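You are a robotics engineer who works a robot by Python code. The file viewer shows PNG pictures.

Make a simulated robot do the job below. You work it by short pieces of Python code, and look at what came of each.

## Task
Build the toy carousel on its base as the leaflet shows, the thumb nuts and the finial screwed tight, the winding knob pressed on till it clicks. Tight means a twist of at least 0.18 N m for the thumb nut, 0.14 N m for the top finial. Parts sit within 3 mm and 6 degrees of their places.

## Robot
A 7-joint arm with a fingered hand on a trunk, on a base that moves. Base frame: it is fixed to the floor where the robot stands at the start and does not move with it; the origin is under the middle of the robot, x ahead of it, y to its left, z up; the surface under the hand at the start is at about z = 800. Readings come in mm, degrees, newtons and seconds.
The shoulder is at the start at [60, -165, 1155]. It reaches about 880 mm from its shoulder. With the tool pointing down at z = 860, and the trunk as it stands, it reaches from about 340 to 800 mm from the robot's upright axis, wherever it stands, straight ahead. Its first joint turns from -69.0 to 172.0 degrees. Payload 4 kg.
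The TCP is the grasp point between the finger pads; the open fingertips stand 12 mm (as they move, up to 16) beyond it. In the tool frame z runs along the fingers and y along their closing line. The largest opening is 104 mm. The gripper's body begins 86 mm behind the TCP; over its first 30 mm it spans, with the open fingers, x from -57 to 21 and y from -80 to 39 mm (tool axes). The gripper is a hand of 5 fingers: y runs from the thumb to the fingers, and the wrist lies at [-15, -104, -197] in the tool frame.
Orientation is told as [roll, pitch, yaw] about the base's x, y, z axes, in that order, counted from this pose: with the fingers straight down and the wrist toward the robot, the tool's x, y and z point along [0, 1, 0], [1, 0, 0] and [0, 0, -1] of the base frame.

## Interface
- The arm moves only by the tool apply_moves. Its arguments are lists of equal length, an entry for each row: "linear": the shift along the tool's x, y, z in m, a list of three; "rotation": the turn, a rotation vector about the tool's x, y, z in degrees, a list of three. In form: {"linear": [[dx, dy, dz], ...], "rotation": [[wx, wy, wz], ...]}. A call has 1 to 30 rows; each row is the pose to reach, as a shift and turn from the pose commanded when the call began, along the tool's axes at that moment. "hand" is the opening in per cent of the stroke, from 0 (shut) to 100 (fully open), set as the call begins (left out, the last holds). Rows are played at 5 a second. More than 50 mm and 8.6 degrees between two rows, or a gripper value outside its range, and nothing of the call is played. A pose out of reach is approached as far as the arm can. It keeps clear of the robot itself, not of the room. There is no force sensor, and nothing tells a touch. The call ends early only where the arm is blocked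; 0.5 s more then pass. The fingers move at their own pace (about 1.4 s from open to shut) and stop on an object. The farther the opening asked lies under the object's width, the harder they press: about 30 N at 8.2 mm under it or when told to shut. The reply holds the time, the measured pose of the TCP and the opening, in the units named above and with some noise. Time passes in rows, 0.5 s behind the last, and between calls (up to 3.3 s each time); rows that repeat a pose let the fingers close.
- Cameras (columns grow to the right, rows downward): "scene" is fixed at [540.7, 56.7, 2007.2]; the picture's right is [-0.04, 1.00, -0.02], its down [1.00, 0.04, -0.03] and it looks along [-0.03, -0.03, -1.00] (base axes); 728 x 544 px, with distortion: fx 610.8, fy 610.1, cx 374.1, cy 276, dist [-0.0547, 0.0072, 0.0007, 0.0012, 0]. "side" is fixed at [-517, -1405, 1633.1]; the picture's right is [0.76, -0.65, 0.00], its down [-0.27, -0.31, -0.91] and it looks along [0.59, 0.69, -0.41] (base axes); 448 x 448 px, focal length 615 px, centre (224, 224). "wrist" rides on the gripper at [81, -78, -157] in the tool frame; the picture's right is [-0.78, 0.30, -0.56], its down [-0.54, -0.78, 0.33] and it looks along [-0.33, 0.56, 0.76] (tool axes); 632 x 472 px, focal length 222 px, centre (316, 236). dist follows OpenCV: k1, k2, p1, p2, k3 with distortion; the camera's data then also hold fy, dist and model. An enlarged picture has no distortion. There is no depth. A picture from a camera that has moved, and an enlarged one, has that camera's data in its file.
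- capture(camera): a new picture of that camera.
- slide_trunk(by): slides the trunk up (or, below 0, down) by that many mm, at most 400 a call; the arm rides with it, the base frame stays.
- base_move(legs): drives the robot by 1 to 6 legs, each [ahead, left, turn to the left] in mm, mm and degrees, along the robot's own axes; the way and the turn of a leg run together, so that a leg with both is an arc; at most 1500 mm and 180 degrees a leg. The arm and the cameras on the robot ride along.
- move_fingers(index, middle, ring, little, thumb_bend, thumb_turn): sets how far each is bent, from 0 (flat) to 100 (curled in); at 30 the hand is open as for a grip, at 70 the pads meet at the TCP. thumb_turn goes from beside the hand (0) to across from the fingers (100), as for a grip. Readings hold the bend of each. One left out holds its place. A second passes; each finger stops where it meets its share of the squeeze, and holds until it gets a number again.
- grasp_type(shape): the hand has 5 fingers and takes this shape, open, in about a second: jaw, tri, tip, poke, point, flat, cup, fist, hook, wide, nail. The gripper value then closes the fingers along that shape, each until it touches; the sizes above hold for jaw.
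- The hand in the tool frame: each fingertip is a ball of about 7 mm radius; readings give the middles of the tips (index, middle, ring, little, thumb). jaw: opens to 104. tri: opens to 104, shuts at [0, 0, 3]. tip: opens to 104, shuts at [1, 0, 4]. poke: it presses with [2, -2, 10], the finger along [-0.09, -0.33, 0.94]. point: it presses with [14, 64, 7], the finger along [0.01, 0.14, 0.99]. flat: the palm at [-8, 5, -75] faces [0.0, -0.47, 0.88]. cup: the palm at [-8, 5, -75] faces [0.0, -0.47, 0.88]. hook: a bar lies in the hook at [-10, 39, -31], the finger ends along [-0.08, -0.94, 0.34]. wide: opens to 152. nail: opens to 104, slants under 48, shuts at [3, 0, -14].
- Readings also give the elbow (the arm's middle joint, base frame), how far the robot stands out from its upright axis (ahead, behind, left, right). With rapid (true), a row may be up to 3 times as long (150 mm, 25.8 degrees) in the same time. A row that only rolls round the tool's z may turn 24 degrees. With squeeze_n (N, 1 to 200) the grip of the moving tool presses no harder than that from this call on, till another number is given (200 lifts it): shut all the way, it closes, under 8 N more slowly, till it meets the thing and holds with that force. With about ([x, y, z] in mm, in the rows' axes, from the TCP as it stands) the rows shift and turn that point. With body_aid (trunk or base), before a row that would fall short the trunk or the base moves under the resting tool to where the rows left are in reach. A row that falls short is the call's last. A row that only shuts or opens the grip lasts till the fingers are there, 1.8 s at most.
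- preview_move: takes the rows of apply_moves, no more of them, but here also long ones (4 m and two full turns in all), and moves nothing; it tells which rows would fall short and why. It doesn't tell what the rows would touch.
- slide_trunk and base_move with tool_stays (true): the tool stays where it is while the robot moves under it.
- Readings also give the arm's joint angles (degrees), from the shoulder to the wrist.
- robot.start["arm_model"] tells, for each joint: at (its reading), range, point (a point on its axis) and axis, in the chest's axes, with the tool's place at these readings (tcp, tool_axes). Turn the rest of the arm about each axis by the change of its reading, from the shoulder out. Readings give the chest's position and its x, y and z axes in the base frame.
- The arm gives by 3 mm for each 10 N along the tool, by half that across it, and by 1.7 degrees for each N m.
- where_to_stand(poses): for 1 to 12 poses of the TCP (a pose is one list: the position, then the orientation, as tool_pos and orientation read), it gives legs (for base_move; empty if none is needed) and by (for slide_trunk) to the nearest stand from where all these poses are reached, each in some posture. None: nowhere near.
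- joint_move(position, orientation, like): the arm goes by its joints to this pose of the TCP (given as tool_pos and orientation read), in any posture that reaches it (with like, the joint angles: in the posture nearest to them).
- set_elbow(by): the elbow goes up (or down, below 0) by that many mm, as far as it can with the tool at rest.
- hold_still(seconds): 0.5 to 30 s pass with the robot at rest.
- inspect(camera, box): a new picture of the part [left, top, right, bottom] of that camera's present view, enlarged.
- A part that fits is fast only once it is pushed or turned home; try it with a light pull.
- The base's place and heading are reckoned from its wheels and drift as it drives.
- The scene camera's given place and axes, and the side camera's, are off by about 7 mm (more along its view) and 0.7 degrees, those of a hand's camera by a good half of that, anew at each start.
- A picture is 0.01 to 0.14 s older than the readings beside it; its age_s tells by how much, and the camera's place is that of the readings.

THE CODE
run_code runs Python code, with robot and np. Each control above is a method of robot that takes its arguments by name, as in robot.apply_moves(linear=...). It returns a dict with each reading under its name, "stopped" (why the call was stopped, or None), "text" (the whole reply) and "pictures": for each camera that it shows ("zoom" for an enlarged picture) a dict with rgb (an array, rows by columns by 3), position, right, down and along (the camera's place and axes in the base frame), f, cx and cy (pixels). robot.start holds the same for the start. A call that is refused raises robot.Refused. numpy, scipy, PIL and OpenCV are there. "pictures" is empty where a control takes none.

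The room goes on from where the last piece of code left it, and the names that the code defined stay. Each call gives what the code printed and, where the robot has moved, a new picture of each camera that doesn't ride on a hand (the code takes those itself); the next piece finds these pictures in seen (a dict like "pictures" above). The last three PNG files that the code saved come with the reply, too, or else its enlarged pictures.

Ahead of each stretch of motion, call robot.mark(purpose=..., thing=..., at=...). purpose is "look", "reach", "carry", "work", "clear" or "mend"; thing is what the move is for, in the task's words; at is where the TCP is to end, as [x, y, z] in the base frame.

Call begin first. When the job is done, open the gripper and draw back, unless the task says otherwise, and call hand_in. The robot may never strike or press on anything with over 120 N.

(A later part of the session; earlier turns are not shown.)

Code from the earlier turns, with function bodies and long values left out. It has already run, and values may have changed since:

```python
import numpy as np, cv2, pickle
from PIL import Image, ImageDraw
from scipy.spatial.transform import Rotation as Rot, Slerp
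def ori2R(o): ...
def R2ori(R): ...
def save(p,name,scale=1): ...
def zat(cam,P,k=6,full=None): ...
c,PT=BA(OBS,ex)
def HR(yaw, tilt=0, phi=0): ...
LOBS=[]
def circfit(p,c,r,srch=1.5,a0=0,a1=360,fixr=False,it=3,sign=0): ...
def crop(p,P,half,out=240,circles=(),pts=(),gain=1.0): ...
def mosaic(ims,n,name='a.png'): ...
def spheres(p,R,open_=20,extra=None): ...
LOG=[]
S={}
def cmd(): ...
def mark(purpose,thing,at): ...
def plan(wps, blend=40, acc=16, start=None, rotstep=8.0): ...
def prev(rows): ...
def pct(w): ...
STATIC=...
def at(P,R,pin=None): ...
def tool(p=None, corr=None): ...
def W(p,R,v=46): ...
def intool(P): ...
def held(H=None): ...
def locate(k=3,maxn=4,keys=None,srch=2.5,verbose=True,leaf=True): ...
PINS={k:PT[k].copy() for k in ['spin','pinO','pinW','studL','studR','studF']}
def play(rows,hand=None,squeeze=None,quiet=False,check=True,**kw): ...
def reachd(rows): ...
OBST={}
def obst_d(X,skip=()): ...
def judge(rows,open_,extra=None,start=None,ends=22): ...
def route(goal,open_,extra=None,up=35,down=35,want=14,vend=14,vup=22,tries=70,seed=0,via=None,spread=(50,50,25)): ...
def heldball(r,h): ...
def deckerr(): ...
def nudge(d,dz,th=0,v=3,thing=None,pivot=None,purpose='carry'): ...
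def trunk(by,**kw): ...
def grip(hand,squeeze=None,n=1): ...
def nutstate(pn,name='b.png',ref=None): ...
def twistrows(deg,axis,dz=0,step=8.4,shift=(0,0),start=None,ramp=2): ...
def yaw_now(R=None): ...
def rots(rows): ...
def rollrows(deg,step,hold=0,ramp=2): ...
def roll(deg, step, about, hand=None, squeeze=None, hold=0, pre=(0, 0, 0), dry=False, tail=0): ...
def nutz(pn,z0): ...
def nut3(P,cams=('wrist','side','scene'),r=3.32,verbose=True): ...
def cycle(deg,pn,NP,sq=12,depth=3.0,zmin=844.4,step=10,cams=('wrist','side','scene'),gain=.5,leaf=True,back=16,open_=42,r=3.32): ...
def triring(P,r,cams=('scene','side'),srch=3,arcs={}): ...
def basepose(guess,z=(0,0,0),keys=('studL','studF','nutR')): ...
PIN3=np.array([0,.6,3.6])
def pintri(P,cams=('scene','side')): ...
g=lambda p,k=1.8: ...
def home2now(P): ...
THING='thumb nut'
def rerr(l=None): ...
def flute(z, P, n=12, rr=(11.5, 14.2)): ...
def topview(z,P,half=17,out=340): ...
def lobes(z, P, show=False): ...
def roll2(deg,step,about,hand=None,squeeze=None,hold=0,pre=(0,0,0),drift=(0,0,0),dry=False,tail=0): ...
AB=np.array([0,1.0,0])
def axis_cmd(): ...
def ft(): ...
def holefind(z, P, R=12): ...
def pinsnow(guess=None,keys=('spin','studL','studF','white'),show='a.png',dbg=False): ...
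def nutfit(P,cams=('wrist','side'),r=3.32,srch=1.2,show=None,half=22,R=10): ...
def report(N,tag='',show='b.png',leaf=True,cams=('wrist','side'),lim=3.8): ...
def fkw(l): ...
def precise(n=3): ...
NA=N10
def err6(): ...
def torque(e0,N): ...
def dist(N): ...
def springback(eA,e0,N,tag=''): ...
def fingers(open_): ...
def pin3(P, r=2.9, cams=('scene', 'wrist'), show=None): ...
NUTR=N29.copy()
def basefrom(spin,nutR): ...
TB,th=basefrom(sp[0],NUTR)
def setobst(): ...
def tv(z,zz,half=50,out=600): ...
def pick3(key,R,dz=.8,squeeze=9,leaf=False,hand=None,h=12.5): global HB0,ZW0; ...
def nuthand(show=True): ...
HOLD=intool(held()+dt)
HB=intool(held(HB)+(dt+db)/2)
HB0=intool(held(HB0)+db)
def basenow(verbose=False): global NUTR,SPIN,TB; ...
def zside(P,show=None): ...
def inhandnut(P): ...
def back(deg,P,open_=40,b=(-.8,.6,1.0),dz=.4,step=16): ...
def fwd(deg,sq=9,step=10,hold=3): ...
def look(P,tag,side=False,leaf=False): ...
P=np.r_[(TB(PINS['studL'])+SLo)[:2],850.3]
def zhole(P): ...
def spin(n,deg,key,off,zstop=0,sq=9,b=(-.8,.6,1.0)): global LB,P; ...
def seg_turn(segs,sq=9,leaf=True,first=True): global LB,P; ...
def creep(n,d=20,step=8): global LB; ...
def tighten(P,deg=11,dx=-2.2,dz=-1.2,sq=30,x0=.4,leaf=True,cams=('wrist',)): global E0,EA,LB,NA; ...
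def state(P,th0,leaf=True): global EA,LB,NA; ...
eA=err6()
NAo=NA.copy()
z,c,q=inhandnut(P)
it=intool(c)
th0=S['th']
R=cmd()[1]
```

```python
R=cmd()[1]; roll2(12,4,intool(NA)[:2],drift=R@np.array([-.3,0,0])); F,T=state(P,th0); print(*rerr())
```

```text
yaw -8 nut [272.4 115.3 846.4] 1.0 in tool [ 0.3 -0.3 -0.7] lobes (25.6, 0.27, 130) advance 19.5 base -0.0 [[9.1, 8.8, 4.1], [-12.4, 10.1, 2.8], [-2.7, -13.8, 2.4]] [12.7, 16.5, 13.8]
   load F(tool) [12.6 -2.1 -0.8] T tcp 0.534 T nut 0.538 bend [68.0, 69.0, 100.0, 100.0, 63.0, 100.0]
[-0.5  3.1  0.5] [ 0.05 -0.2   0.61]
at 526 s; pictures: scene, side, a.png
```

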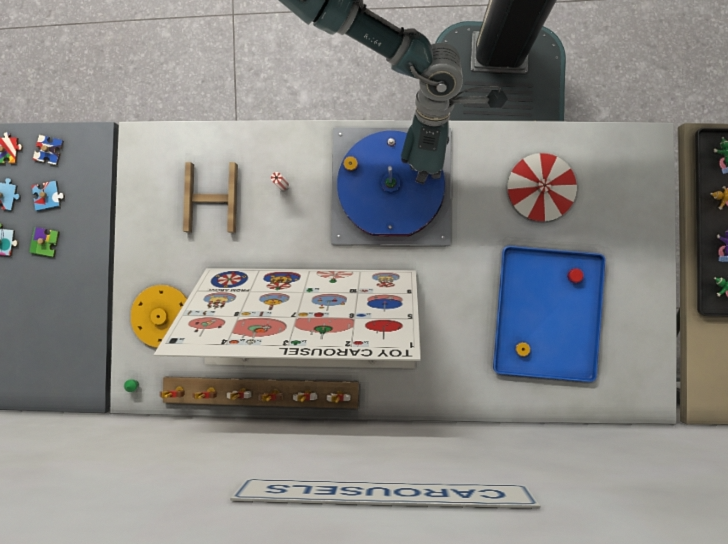

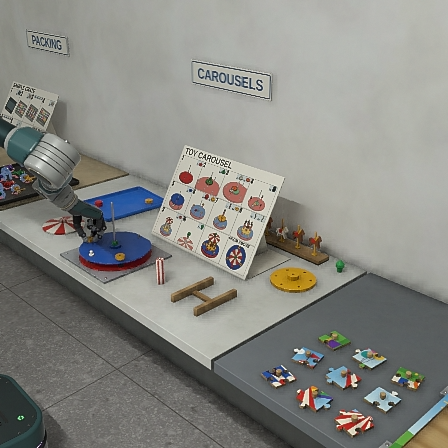

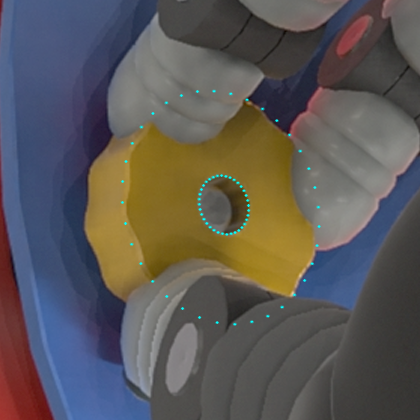

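```python
eA=err6(); NAo=NA.copy(); mark('clear',THING,cmd()[0]); grip(pct(40)); locate(verbose=False); springback(eA,err6(),NAo); print((eA-err6()).round(2))
Q,q,miss,zs=nutfit(P,show='a.png'); print(Q.round(2),q,miss,lobes(zs[0],Q),*rerr()); basenow(True)
```

```text
t 527.7 p [272.7 113.2 845.3] err [-0.6  1.3  0.1] [ 0.  -0.1 -0.2] w 39.4 q [51, 69, -102, 128, 4, -63, 99] 
 spring back: F [ 1.4 13.3 -2.2] torque on the nut 0.472
[ 0.21  2.   -0.67  0.08 -0.09  0.8 ]
[272.11 115.3  846.47] [1.0, 0.78] 0.01 (25.5, 0.29, 253) [-0.8  1.1  1.2] [-0.03 -0.12 -0.19]
base [278.8 -40.5 846.6] 0.67 [311.3  39.  973.7] 0.92 turn 0.1 True
at 528 s; pictures: scene, side, a.png
```

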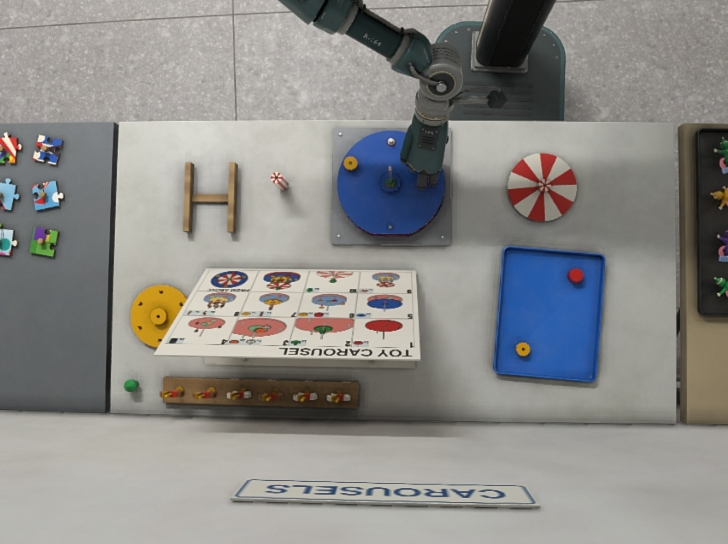

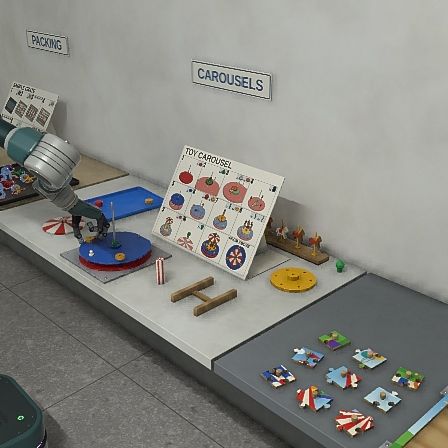

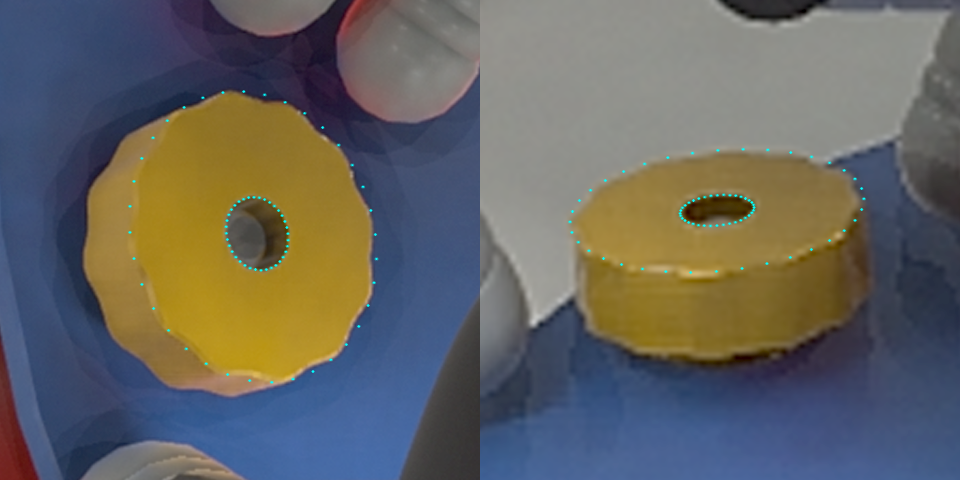

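```python
NUTL=Q.copy(); setobst(); OBST['studL']=(NUTL,13.3)
R=HR(14); S['bias']=(np.array([-.3,1.2,1.0]),np.eye(3)); w=W(at(PT['n3']+[0,0,-2.2+18],R,PIN3),R); ob=OBST.pop('n3'); sL=OBST.pop('studL'); dk=OBST.pop('deck')
cp,cR=cmd(); rows=plan([(cp+[0,0,32],cR,20),(np.array([400,235,895.]),HR(3)),(w[0]+[0,0,25],w[1]),(w[0],w[1],12)],blend=[20,110,15])
print(judge(rows,40),prev(rows)); OBST['deck']=dk; OBST['studL']=sL
for p,R_ in rows: 
    d=obst_d(spheres(p,R_,40)); k=min(d,key=d.get); print(p.round(),round(yaw_now(R_)),k,round(d[k]),'spin',round(d['spin']),'leaf',round(d['leaf']))
```

```text
((18.4, 'spin'), 312, 633, np.float64(454.99559389338316)) every row is in reach
[273. 112. 857.] -8 studL 7 spin 17 leaf 172
[278. 116. 875.] -8 spin 18 spin 18 leaf 177
[302. 140. 881.] -6 studL 27 spin 39 leaf 161
[334. 171. 886.] -3 deck 47 spin 72 leaf 146
[367. 200. 889.] 0 deck 71 spin 104 leaf 134
[404. 226. 890.] 3 roof 81 spin 137 leaf 120
[443. 248. 887.] 5 roof 85 spin 172 leaf 113
[484. 265. 882.] 7 roof 101 spin 197 leaf 116
[526. 279. 876.] 9 knob 124 spin 225 leaf 126
[568. 294. 869.] 11 knob 124 spin 257 leaf 133
[602. 306. 864.] 13 wall 111 spin 285 leaf 140
[618. 312. 857.] 14 wall 95 spin 298 leaf 146
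[620. 312. 846.] 14 wall 93 spin 298 leaf 148
[620. 312. 836.] 14 wall 93 spin 297 leaf 149
at 528 s; pictures: scene, side
```

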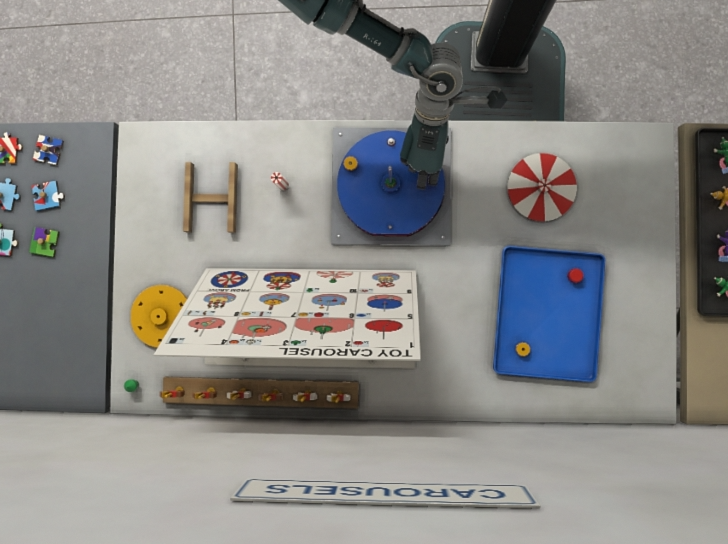

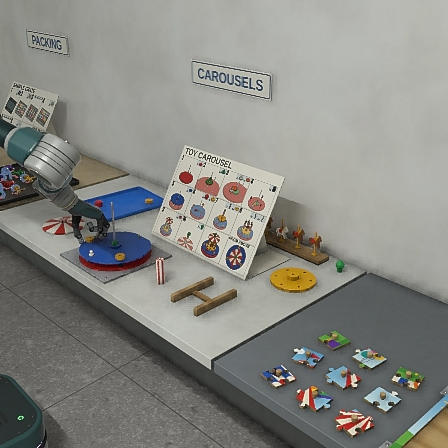

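```python
mark('reach','thumb nut',w[0]); play(rows+[rows[-1]],hand=pct(38)); OBST['n3']=ob
print(locate(),S['r']['elbow'])
im=pick3('n3',HR(14)); save(im,'a.png')
```

```text
t 531.1 p [621.5 310.7 834.9] err [ 1.7 -1.6 -1.2] [ 0.1  0.  -0.5] w 38.3 q [67, 11, -93, 42, 58, -35, 35] 
loc n 0 1 rms 0.41 sd [0.5 0.5 0.8] true-cmd [ 2.  -0.8  0.4] [-0.1  0.  -0.3] true-cam [-0.1 -1.1  0.2] true-read [0.3 0.8 1.6]
{'n3': ([-0.1, 1.2], 1.0)} [264.0, 120.0, 1157.0]
nut in tool [-1.   0.5  2.1] err [0.9 0.4 1.7] [-0.11 -0.05 -0.3 ]
t 534.1 p [621.3 314.7 818.8] err [2.8 0.5 0.6] [ 0.1  0.  -0.5] w 20.3 q [66, 9, -96, 39, 60, -33, 34] 
moved [-1.2  0.4  0. ] 1.0 hold [-0.7  0.5  1.4] bottom [-0.1 -0.1 -9. ] 0.65 [[8.2, 17.3, 4.4], [-8.7, 17.0, 3.7], [-0.1, -17.8, 3.2]]
at 534 s; pictures: scene, side, a.png
```

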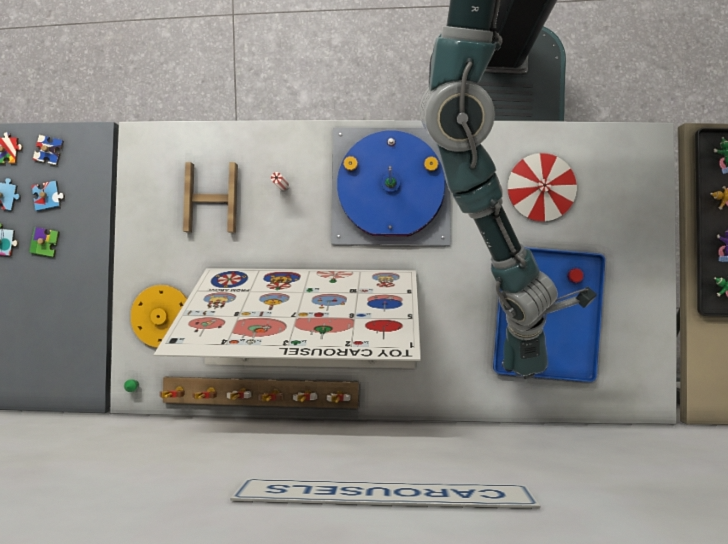

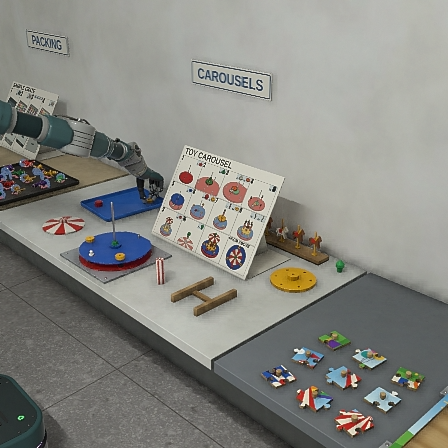

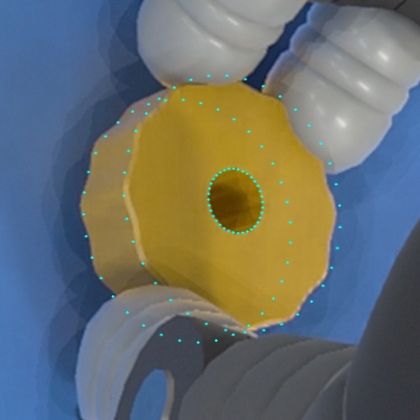

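```python
basenow(True)
def holes():
    out={}
    for k,Pn in(('nutR',NUTR),('nutL',NUTL)):
        zs=[zat(c,Pn,6) for c in('scene','side')]; c0,_=holefind(zs[0],Pn,6); a=circfit(zs[0],c0,12.95,1.2,fixr=True,it=4); b=circfit(zs[1],a[0],3.32,1.5,fixr=True,it=4); print(k,a[0].round(2),round(a[2],2),b[0].round(2),round(b[2],2)); out[k]=a[0]
    return out
h=holes(); o,ims=pin3(TB(PINS['studF']),cams=('scene','side')); print(o,TB(PINS['studF'])); mosaic(ims,2)
SF=np.r_[(o[0][0][:2]+TB(PINS['studF'])[:2])/2,844.6]; print(SF)
setobst(); OBST['studL']=(NUTL,13.3); OBST.pop('studF')
S['bias']=(np.array([-.3,.3,1.0]),np.eye(3))
for Y in(150,):
    R=HR(Y); w=W(SF+[0,0,4.5]-R@HB,R)
    rows=route(w,20,extra=heldball(12,12),up=40,down=25,via=(425,170,900,.45),tries=150,want=28,vup=16,vend=9,spread=(30,40,25))
    print(prev(rows))
for p,R_ in rows: 
    d=obst_d(spheres(p,R_,20,heldball(12,12))); k=min(d,key=d.get); print(p.round(),round(yaw_now(R_)),k,round(d[k]),'spin',round(d['spin']),'leaf',round(d['leaf']),reachd([(p,R_)])[0])
```

```text
base [278.7 -40.6 846.6] 0.53 [311.5  39.  973.7] 0.97 turn 0.0 True
nutR [278.72 -40.58 846.63] 0.54 [278.87 -40.44 846.63] 0.81
nutL [272.02 115.2  846.47] 0.59 [272.15 115.3  846.47] 0.87
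[(array([398.36,  43.04, 844.52]), 0.6818181818181818), (array([399.06,  44.29, 844.52]), 0.7333333333333333)] [397.35  42.5  844.52]
[397.86  42.77 844.6 ]
route 23 via [429.5 107.2 879.4   0.7] ((30.5, 'deck'), 584, 632)
every row is in reach
[619. 314. 830.] 14 wall 100 spin 296 leaf 150 632
[618. 314. 845.] 14 wall 101 spin 297 leaf 149 625
[612. 307. 857.] 17 wall 107 spin 289 leaf 140 615
[599. 292. 860.] 25 wall 117 spin 267 leaf 122 604
[584. 276. 862.] 32 leaf 104 spin 246 leaf 104 595
[570. 261. 864.] 40 leaf 88 spin 227 leaf 88 590
[555. 245. 865.] 48 leaf 73 spin 211 leaf 73 586
[541. 229. 867.] 56 leaf 60 spin 186 leaf 60 584
[527. 214. 869.] 63 leaf 49 spin 156 leaf 49 584
[512. 198. 870.] 71 leaf 41 spin 130 leaf 41 585
[498. 182. 872.] 79 leaf 37 spin 108 leaf 37 586
[483. 166. 873.] 86 leaf 38 spin 91 leaf 38 588
[469. 151. 875.] 94 leaf 42 spin 82 leaf 42 590
[455. 135. 877.] 102 leaf 47 spin 80 leaf 47 591
[442. 119. 878.] 110 deck 51 spin 86 leaf 51 593
[431. 104. 880.] 117 deck 39 spin 97 leaf 57 596
[422.  89. 882.] 125 deck 32 spin 92 leaf 66 598
[414.  74. 883.] 133 deck 31 spin 74 leaf 75 600
[407.  60. 885.] 140 deck 32 spin 58 leaf 82 602
[400.  46. 886.] 148 deck 33 spin 43 leaf 87 602
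[398.  42. 878.] 150 deck 26 spin 39 leaf 85 604
[398.  42. 870.] 150 deck 17 spin 39 leaf 81 607
[398.  42. 862.] 150 deck 9 spin 39 leaf 77 610
at 534 s; pictures: scene, side, a.png
```

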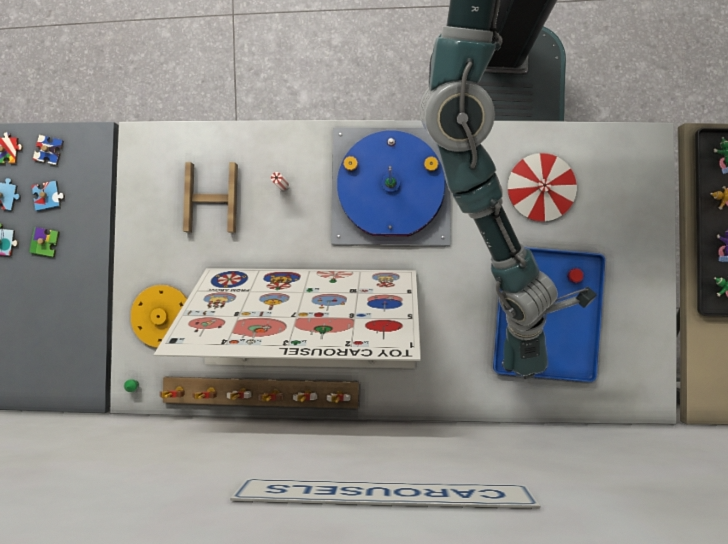

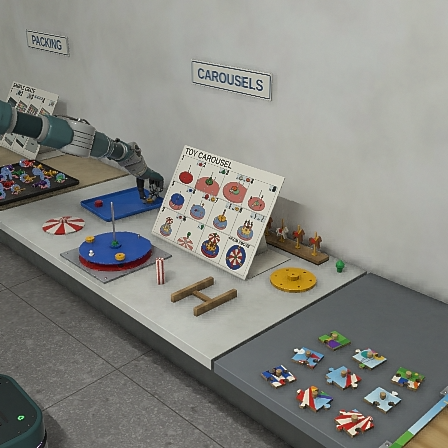

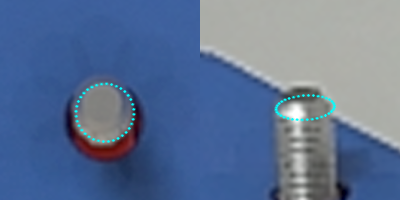

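```python
SF=np.array([397.6,42.5,844.6])
def setmarks():
    PT['nutR']=NUTR.copy(); PT['nutL']=NUTL.copy(); STATIC['nutR']=3.32; STATIC['nutL']=3.32
NUTR=np.array([278.8,-40.5,846.63]); NUTL=np.array([272.1,115.25,846.47]); setmarks()
mark('carry','thumb nut',w[0]); play(rows+[rows[-1]]*2); print(locate(),S['r']['elbow'])
z,dt,db=nuthand(); print('bottom - stud',(held(HB)+(dt+db)/2-SF).round(2)); zs=zat('side',SF+[0,0,8],6)
c,_,q=circfit(zs,held()+dt,3.32,2,fixr=True,it=4); print('side sees top',(c-held()-dt).round(2),q)
mosaic([crop(z,held()-[0,0,10],26,480,circles=[(held(),3.32),(held(),13.2),(SF-[0,0,11],3)],gain=1.5),crop(zs,SF+[0,0,8],26,480,circles=[(held(),3.32),(held(),13.2),(SF,2.5)],gain=1.5),S['w']['rgb']],3)
```

```text
t 539.2 p [396.6  43.6 861.6] err [-1.6  2.  -0.4] [-0.2 -0.  -0.2] w 16.7 q [65, 42, -85, 55, 106, -97, -139] 
loc n 10 2 rms 0.42 sd [0.4 0.3 0.1] true-cmd [-2.3  1.5  0.7] [-0.3 -0.1 -0.2] true-cam [ 0.8  0.8 -0.6] true-read [-0.7 -0.4  1.1]
{'nutR': ([-0.3, 0.1], 0.92), 'nutL': ([-0.2, 0.1], 1.0)} [196.6, -48.5, 1174.6]
in hand: top [ 0.65 -0.55  0.  ] 1.0 bottom [ 0.49 -0.41  0.  ] 0.48 [[8.2, 15.7, 3.8], [-9.0, 16.1, 4.3], [-0.1, -17.8, 3.2]]
bottom - stud [-1.18  0.96  4.21]
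side sees top [-0.9  -0.86  0.  ] 0.8
at 539 s; pictures: scene, side, a.png
```

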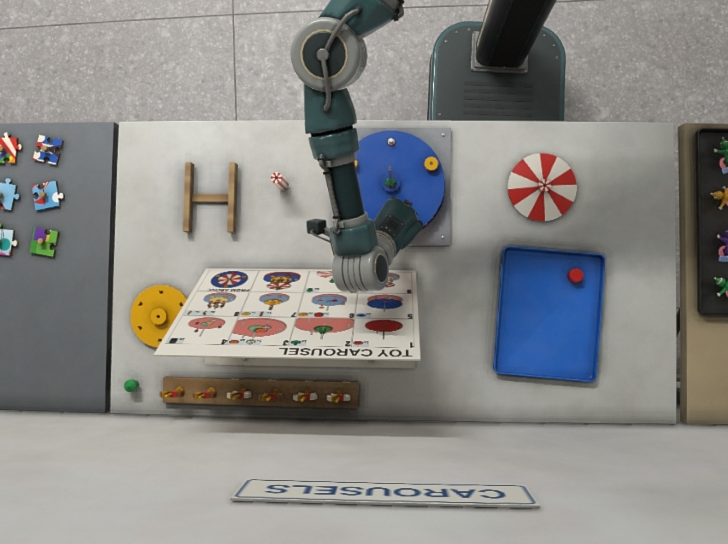

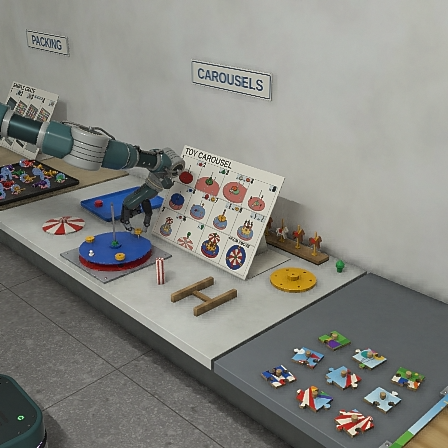

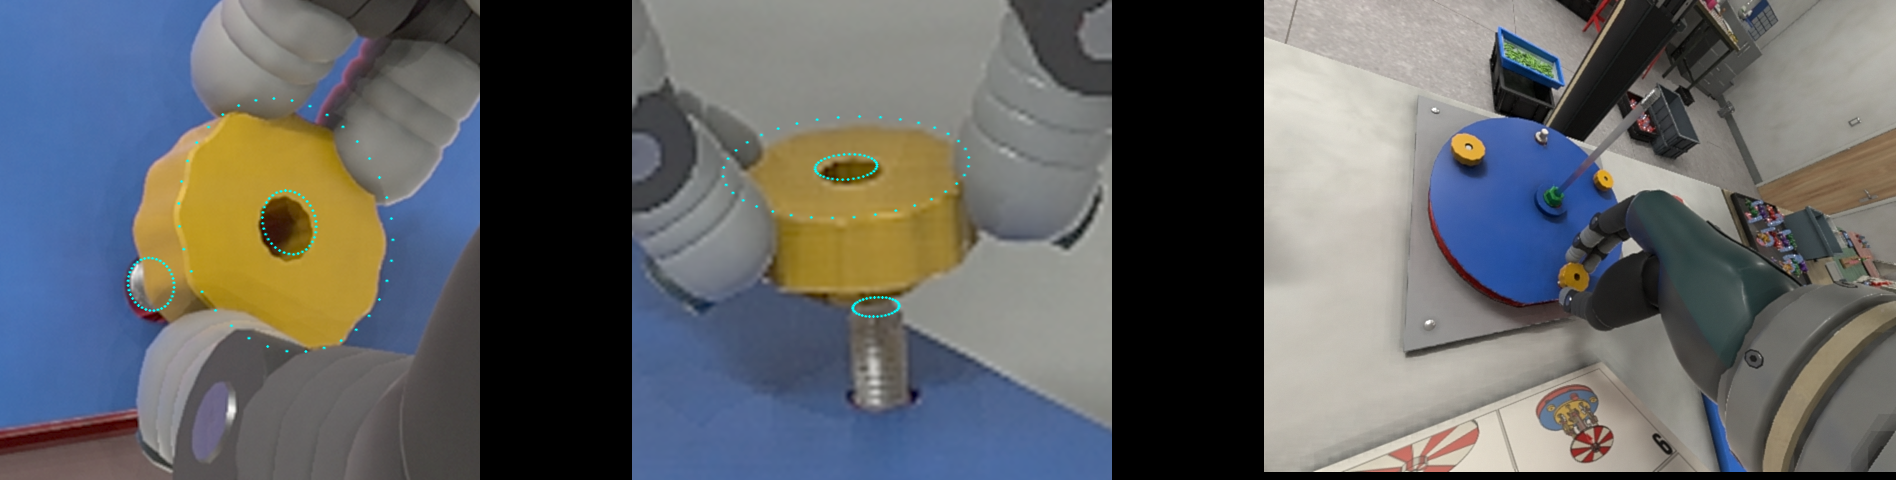

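```python
def rehold():
    global HOLD,HB,HB0
    Q,q,miss,zs=nutfit(held(),R=4); d=Q-held(); print('top',Q.round(2),q,miss,'shift',d.round(2))
    if miss>=0 and miss<.5: dd=tool()[1].T@d; HOLD=HOLD+dd; HB=HB+dd; HB0=HB0+dd
    return zs
rehold(); e=held(HB)-SF; print(e.round(2))
cp,cR=cmd(); t=cp+np.r_[-e[:2]*.6,-(e[2]-.8)]; mark('carry','thumb nut',t-[0,0,7]); play([((cp+t)/2,cR),(t,cR),(t,cR)],quiet=True); locate()
zs=rehold(); e=held(HB)-SF; print('bottom - stud',e.round(2))
mosaic([crop(zs[0],held()-[0,0,10],26,480,circles=[(held(),3.32),(held(),13.2)],gain=1.5),crop(zs[1],SF+[0,0,8],26,480,circles=[(held(),3.32),(held(),13.2),(SF-[0,0,11],3)],gain=1.5)],2)
```

```text
top [396.37  43.93 860.58] [1.0, 0.72] 0.04 shift [ 0.53 -0.07 -0.73]
[-1.22  1.37  3.48]
loc n 11 2 rms 0.41 sd [0.4 0.2 0.1] true-cmd [-1.7  1.9  0.5] [-0.2 -0.1 -0.2] true-cam [-0.1  0.9  0.7] true-read [-0.   0.5  0.9]
top [397.76  43.48 857.74] [1.0, 0.74] 0.02 shift [-0.   -0.02  0.04]
bottom - stud [0.16 0.91 0.64]
at 540 s; pictures: scene, side, a.png
```

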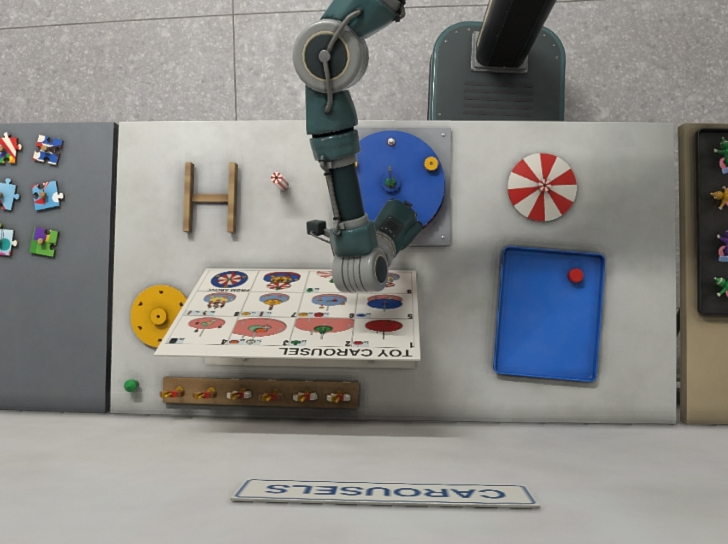

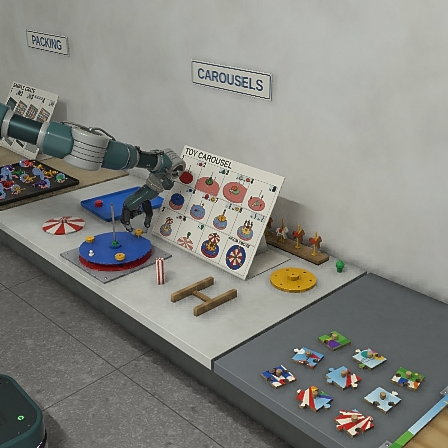

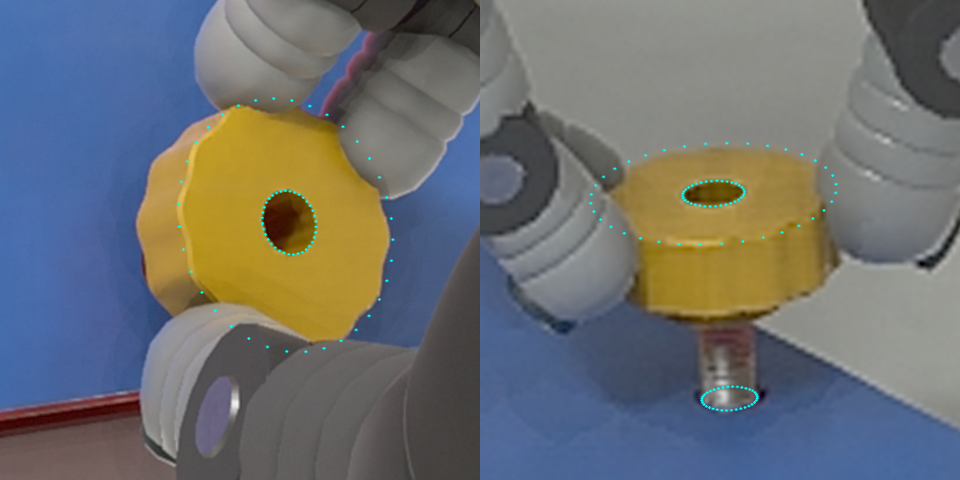

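```python
cp,cR=cmd(); t=cp+[-.1,-.7,-3.8]; play([(cp+(t-cp)*np.array([min(1,2*s)]*2+[s]),cR) for s in(.25,.6,1)],quiet=True); locate()
h0=HOLD.copy(); zs=rehold(); print('bottom - stud',(held(HB)-SF).round(2))
if np.linalg.norm(HOLD-h0)<.7:
    cp,cR=cmd(); t=cp+[0,0,850.2-held()[2]]; play([(cp+(t-cp)*s,cR) for s in(.33,.67,1)],quiet=True); locate(); zs=rehold(); print(HOLD.round(1),lobes(zs[0],held()))
mosaic([crop(zs[0],held()-[0,0,10],26,480,circles=[(held(),3.32),(held(),13.2)],gain=1.5),crop(zs[1],SF+[0,0,8],26,480,circles=[(held(),3.32),(held(),13.2),(SF-[0,0,11],3)],gain=1.5)],2)
for d in(-10,-20,-30,-40,120,130): print(d,roll2(d,10,HOLD[:2],dry=True))
```

```text
loc n 10 2 rms 0.54 sd [0.4 0.3 0.1] true-cmd [-1.2  0.9  1. ] [-0.2 -0.1 -0.2] true-cam [1.  1.2 1.1] true-read [-0.9  0.2  0.6]
top [397.76  41.54 854.5 ] [1.0, 0.81] 0.09 shift [-0.38 -0.21  0.03]
bottom - stud [ 0.15 -1.02 -2.6 ]
loc n 11 2 rms 0.70 sd [0.4 0.3 0.1] true-cmd [-1.1  1.5  1.5] [-0.1 -0.1 -0.2] true-cam [-1.4  0.6  0.2] true-read [-0.7 -0.9  1. ]
top [397.85  42.27 850.8 ] [1.0, 0.84] 0.05 shift [-0.05  0.13  0.17]
[-0.6  0.3  1.9] (21.2, 0.29, 149)
-10 (1, 'every row is in reach')
-20 (5, 'every row is in reach')
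-30 (5, 'every row is in reach')
-40 (6, 'every row is in reach')
120 (14, 'every row is in reach')
130 (15, 'every row is in reach')
at 542 s; pictures: scene, side, a.png
```

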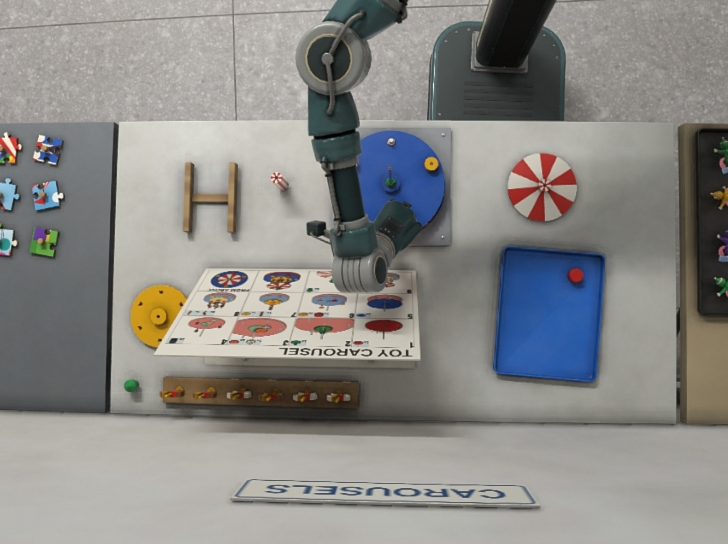

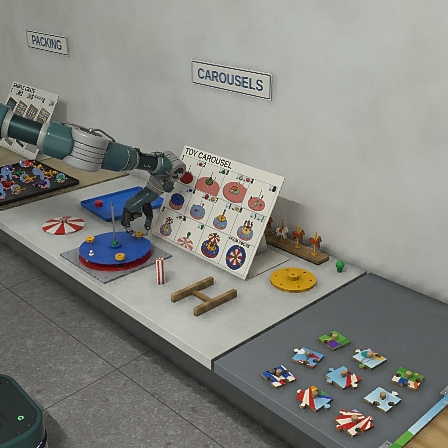

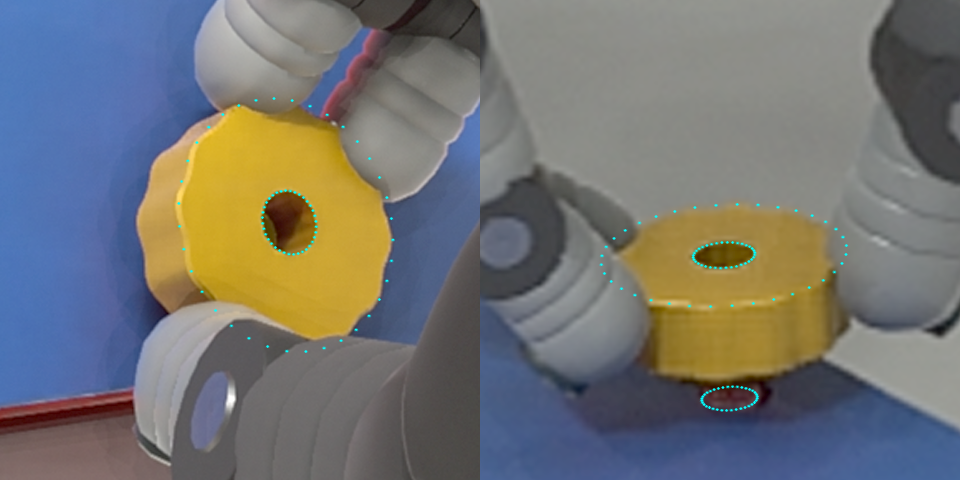

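```python
P=held().copy(); LB=21.2; BF=(-1.0,1.1,1.1)
mark('work','thumb nut',cmd()[0]); roll2(123,8.5,HOLD[:2],drift=(0,0,-.9)); P[2]-=.33
it,q,lb,_,im=look(P,' end ',leaf=True); print(*rerr(),S['r']['elbow'])
print(roll2(-158,16,AB,hold=2,dry=True))
back(158,P,b=BF); locate(); Q,q,miss,zs=nutfit(P,R=6,show='a.png'); print(Q.round(2),q,miss,intool(Q).round(1),lobes(zs[0],Q),S['r']['elbow'],S['r']['joint angles'])
```

```text
end  yaw 27 in tool [-0.7  0.8  2.1] q 1.00 lobes (17.2, 0.26, 169) w 19.1 elbow 1212
[-2.5 -0.8  2.3] [-0.12  0.13  0.05] [62.5, -152.0, 1212.5]
(14, 'every row is in reach')
loc n 15 0 rms 0.32 sd [0.3 0.3 0.1] true-cmd [-1.5  2.3  0.5] [-0.   0.  -0.2] true-cam [ 0.4  0.9 -0.2] true-read [-1.6  0.5  1. ]
[397.45  41.08 850.41] [1.0, 0.82] 0.04 [ 2.4  1.1 -0.2] (16.4, 0.27, 235) [225.0, -23.4, 1180.0] [68.3, 36.2, -94.3, 55.2, 94.8, -101.7, -164.6]
at 550 s; pictures: scene, side, a.png
```

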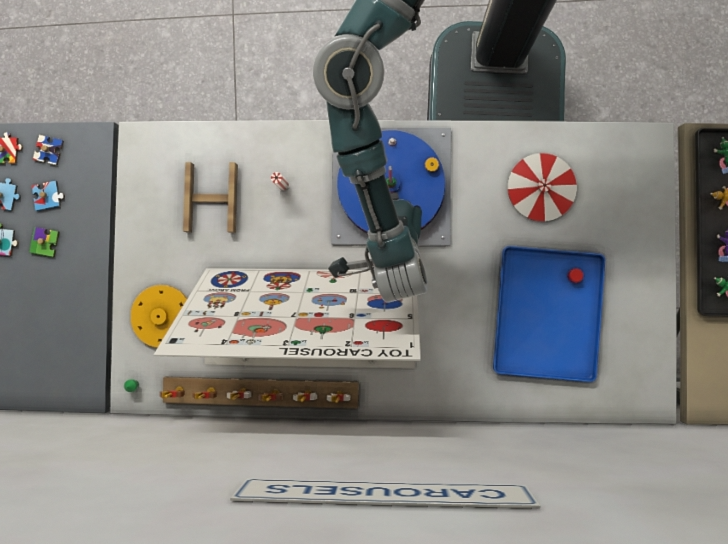

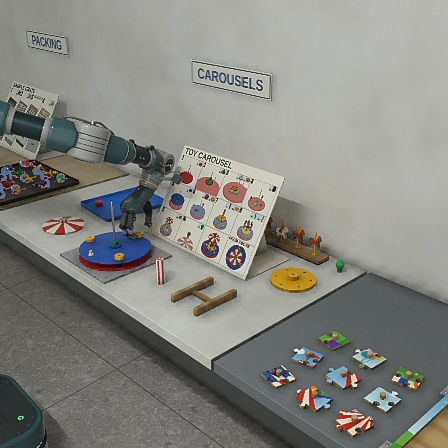

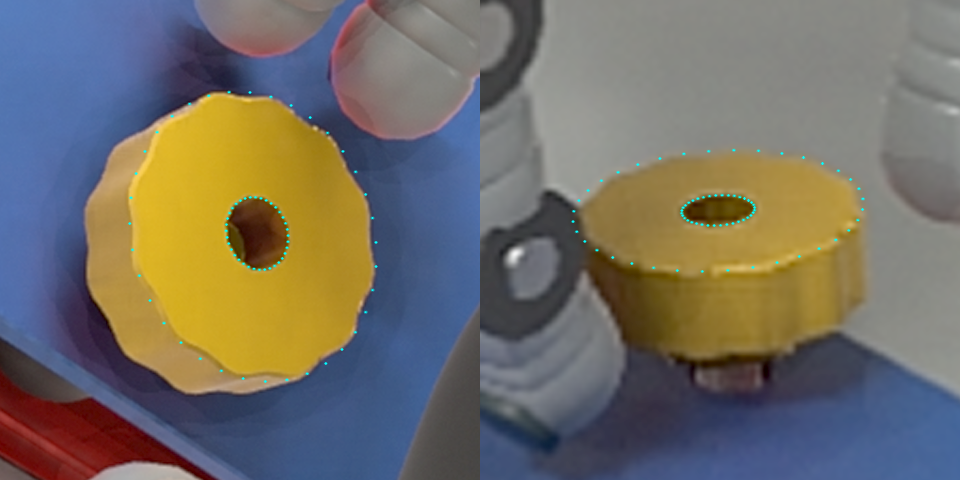

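```python
src='''
BS=np.array([-1.5,2.0,.7]); DRIFT=np.array([.6,2.0,0])
def fwdF(deg,frac=1.,sq=9,first=True):
    pre=np.zeros(3)
    if first:
        it=intool(P); pre=cmd()[1]@np.array([it[0],it[1]-.5,0])*.8; pre[np.abs(pre)<.5]=0
    mark('work',THING,axis_cmd()); a=dict(hand=0,squeeze=sq,hold=4,pre=pre) if first else {}
    roll2(deg,8.5,AB,drift=DRIFT*frac+[0,0,-deg/360],**a)
def openF(deg):
    global P,LB
    back(deg,P,b=BS,dz=.7); locate(verbose=False); Q,q,miss,zs=nutfit(P,R=6); lb=lobes(zs[0],Q); it=intool(Q)
    print('open  yaw %.0f'%yaw_now(),'nut',Q.round(2),q,miss,'in tool',it.round(1),'lobes',lb,'err',rerr()[0],'elbow %.0f'%S['r']['elbow'][2],'expected z %.2f'%P[2])
    ims=[crop(z,Q-[0,0,3],22,260,circles=[(Q,3.32),(Q,13.2)],gain=1.4) for z in zs]
    if min(q)<.6 or not 0<=miss<.5 or abs(it[0])>3.5 or abs(it[1])>4 or abs(Q[2]-P[2])>.3: mosaic(ims,2); P=Q; LB=lb[0]; raise RuntimeError('check')
    P=Q; LB=lb[0]; return ims
def spinF(n,deg=158,zstop=847):
    ims=[]
    for i in range(n):
        if P[2]-deg/360<zstop: break
        fwdF(deg); P[2]-=deg/360; locate(verbose=False); z,c,q=inhandnut(P); it=intool(c); lb=lobes(z,c)
        print(' end  nut',c.round(1),'in tool',it.round(1),round(q,2),'slip %.1f'%((lb[0]-(LB-deg)+15)%30-15),'err',rerr()[0])
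        if q<.7 or abs(it[0])>4: mosaic([crop(z,c,24,400)],1); raise RuntimeError('check the grip')
        P[:2]=c[:2]; ims+=openF(deg)
    mosaic(ims,6)
'''
open('lib29.py','w').write(src); exec(src)
STATIC.pop('nutR'); STATIC.pop('nutL'); P=Q.copy(); LB=16.4
spinF(3)
```

```text
end  nut [397.8  41.7 850. ] in tool [ 0.5 -0.  -0.1] 1.0 slip 5.1 err [-0.6  0.6  0.6]
open  yaw -175 nut [397.77  41.91 849.98] [1.0, 0.82] 0.07 in tool [-0.6  2.1  1.4] lobes (13.8, 0.27, 251) err [-0.6  1.7  1.4] elbow 1182 expected z 849.97
 end  nut [397.3  41.7 849.5] in tool [-0.3 -0.6  0.7] 1.0 slip 6.2 err [-0.2  1.   0.7]
open  yaw -175 nut [397.23  41.76 849.59] [1.0, 0.82] 0.05 in tool [-1.8  1.9  0.3] lobes (10.2, 0.28, 265) err [-0.5  0.3  0.4] elbow 1187 expected z 849.54
 end  nut [397.4  42.4 849.2] in tool [-0.6  0.4  0.6] 1.0 slip 7.0 err [-0.5  0.2  0.7]
open  yaw -175 nut [397.58  40.93 849.22] [1.0, 0.79] 0.04 in tool [0.2 1.  1.9] lobes (8.4, 0.29, 258) err [-1.3  0.7  2. ] elbow 1190 expected z 849.15
at 581 s; pictures: scene, side, a.png
```

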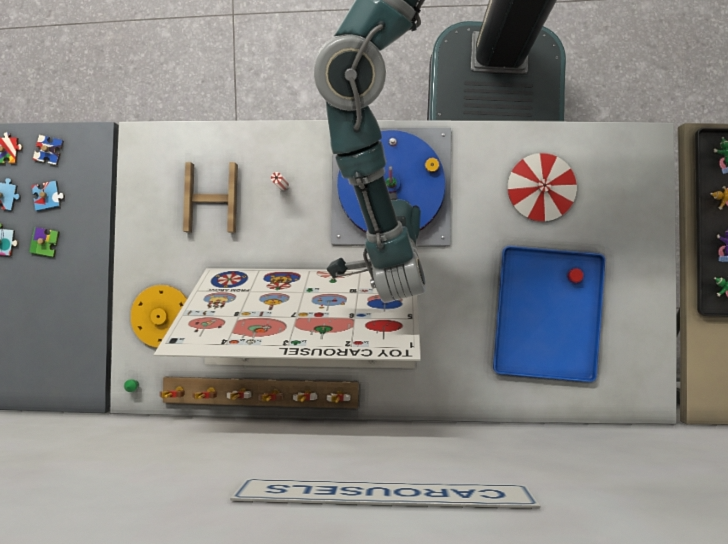

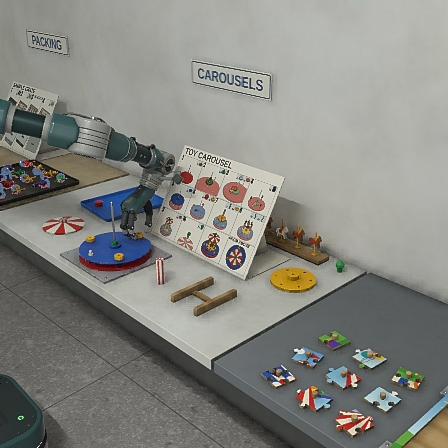

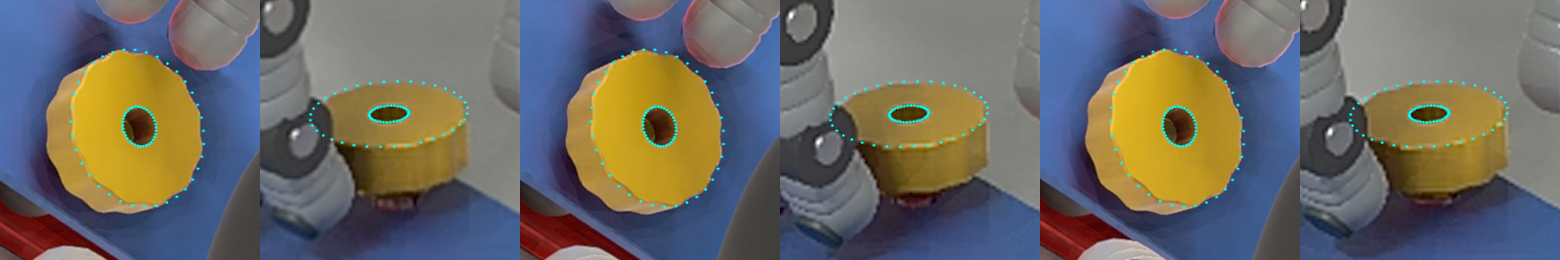

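```python
BS=np.array([-1.0,1.2,.9]); DRIFT=np.array([0,.8,0])
spinF(5,zstop=846.95)
```

```text
end  nut [397.1  40.8 848.8] in tool [-0.5  0.1  1.8] 1.0 slip 9.3 err [-1.1  0.4  1.9]
open  yaw -175 nut [397.2   40.77 848.78] [1.0, 0.84] 0.04 in tool [1.  0.3 1.4] lobes (9.9, 0.28, 254) err [-1.7  2.1  1.5] elbow 1192 expected z 848.78
 end  nut [397.2  40.1 848.3] in tool [0.6 0.4 1.3] 1.0 slip 7.9 err [-0.1  0.3  1.4]
open  yaw -175 nut [397.19  40.15 848.37] [1.0, 0.73] 0.01 in tool [0.6 1.2 1.5] lobes (9.4, 0.27, 247) err [-0.7  1.8  1.6] elbow 1192 expected z 848.34
 end  nut [397.2  40.7 847.9] in tool [-0.1  0.3  1.4] 1.0 slip 7.8 err [0.2 1.5 1.6]
open  yaw -175 nut [397.18  40.7  847.92] [1.0, 0.72] 0.09 in tool [0.3 0.5 1.1] lobes (8.6, 0.3, 255) err [-1.5  1.2  1.2] elbow 1193 expected z 847.93
 end  nut [397.1  40.5 847.5] in tool [-0.1 -0.1  1. ] 1.0 slip 8.4 err [-0.1  0.6  1.2]
open  yaw -175 nut [397.16  40.58 847.49] [1.0, 0.65] 0.03 in tool [-0.   0.9  1. ] lobes (9.3, 0.29, 265) err [-1.1  1.3  1.2] elbow 1196 expected z 847.49
 end  nut [397.1  40.5 847.1] in tool [-0.6  0.9  1.2] 1.0 slip 6.4 err [-1.3  1.1  1.3]
open  yaw -175 nut [397.15  40.58 847.13] [1.0, 0.76] 0.01 in tool [0.1 1.5 1.7] lobes (7.7, 0.29, 264) err [-0.5  1.4  2. ] elbow 1194 expected z 847.06
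at 634 s; pictures: scene, side, a.png
```

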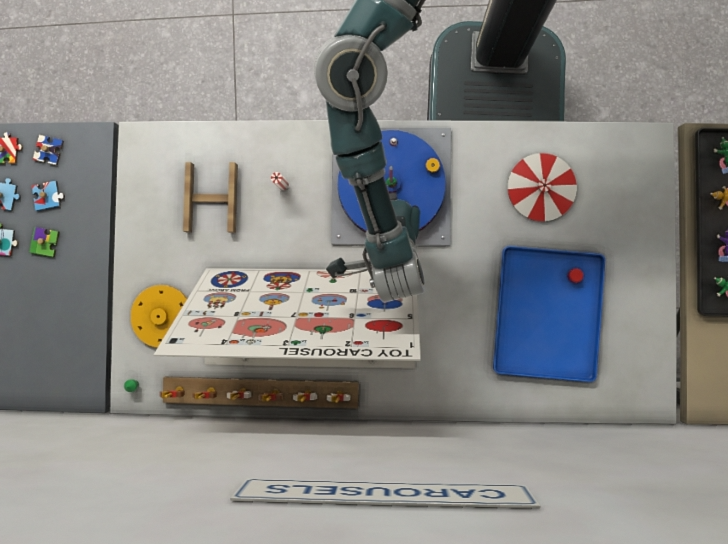

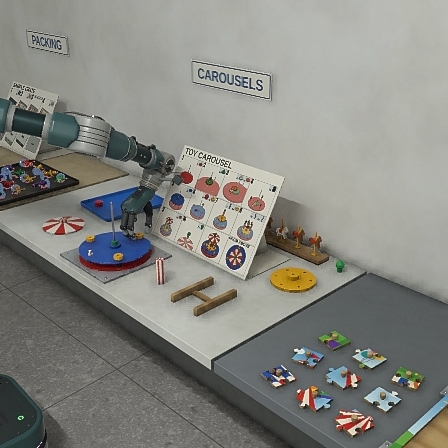

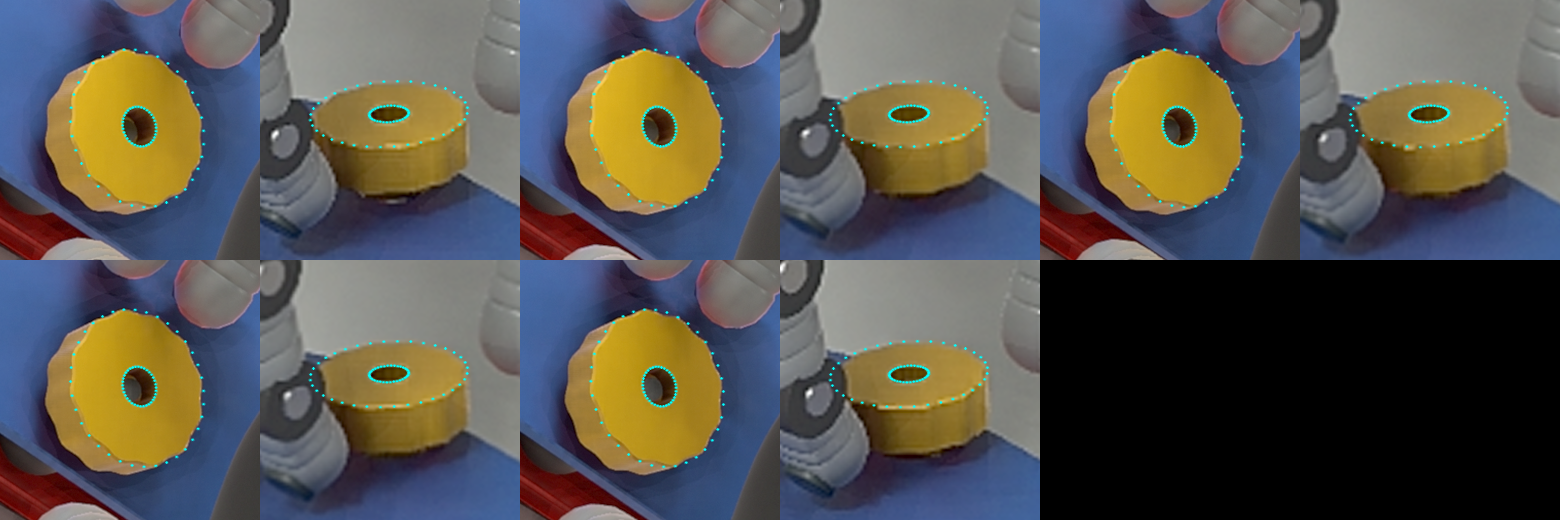

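```python
def segF(deg,first,frac):
    global LB,P
    fwdF(deg,frac,first=first); P[2]-=deg/360; locate(verbose=False); z,c,q=inhandnut(P); it=intool(c); lb=lobes(z,c); slip=(lb[0]-(LB-deg)+8)%30-8; LB=lb[0]; P[:2]=c[:2]
    print(' seg yaw %.0f'%yaw_now(),'nut',c.round(1),'in tool',it.round(1),round(q,2),'slip %.1f'%slip,'err',*rerr(),ft()); return slip,it,crop(z,c-[0,0,3],22,300,circles=[(c,3.32),(c,13.2)],gain=1.4)
ims=[]
s_,it,im=segF(105,True,.66); ims.append(im)
for d in(27,26):
    if s_>11 or abs(it[0])>3: break
    s_,it,im=segF(d,False,.17); ims.append(im); s_*=2
mosaic(ims,3)
```

```text
seg yaw 80 nut [397.2  40.7 846.8] in tool [-0.4  0.8  1.1] 1.0 slip 6.8 err [-0.6  1.2  1.4] [-0.24  0.14 -0.05] [[8.7, 16.0, 3.7], [-9.4, 16.8, 4.0], [-0.2, -16.4, 3.4]]
 seg yaw 53 nut [397.2  40.7 846.8] in tool [-0.5  1.1  1.3] 0.98 slip 2.2 err [-0.7  0.9  1.6] [-0.05 -0.14  0.01] [[8.7, 16.0, 3.7], [-9.4, 16.8, 4.0], [-0.2, -16.4, 3.4]]
 seg yaw 27 nut [397.3  40.  846.7] in tool [-0.9  0.6  1.1] 1.0 slip 3.2 err [-0.1  0.8  1.4] [ 0.09  0.15 -0.08] [[8.5, 15.8, 3.0], [-9.4, 16.8, 4.0], [-1.8, -16.9, 2.5]]
at 642 s; pictures: scene, side, a.png
```

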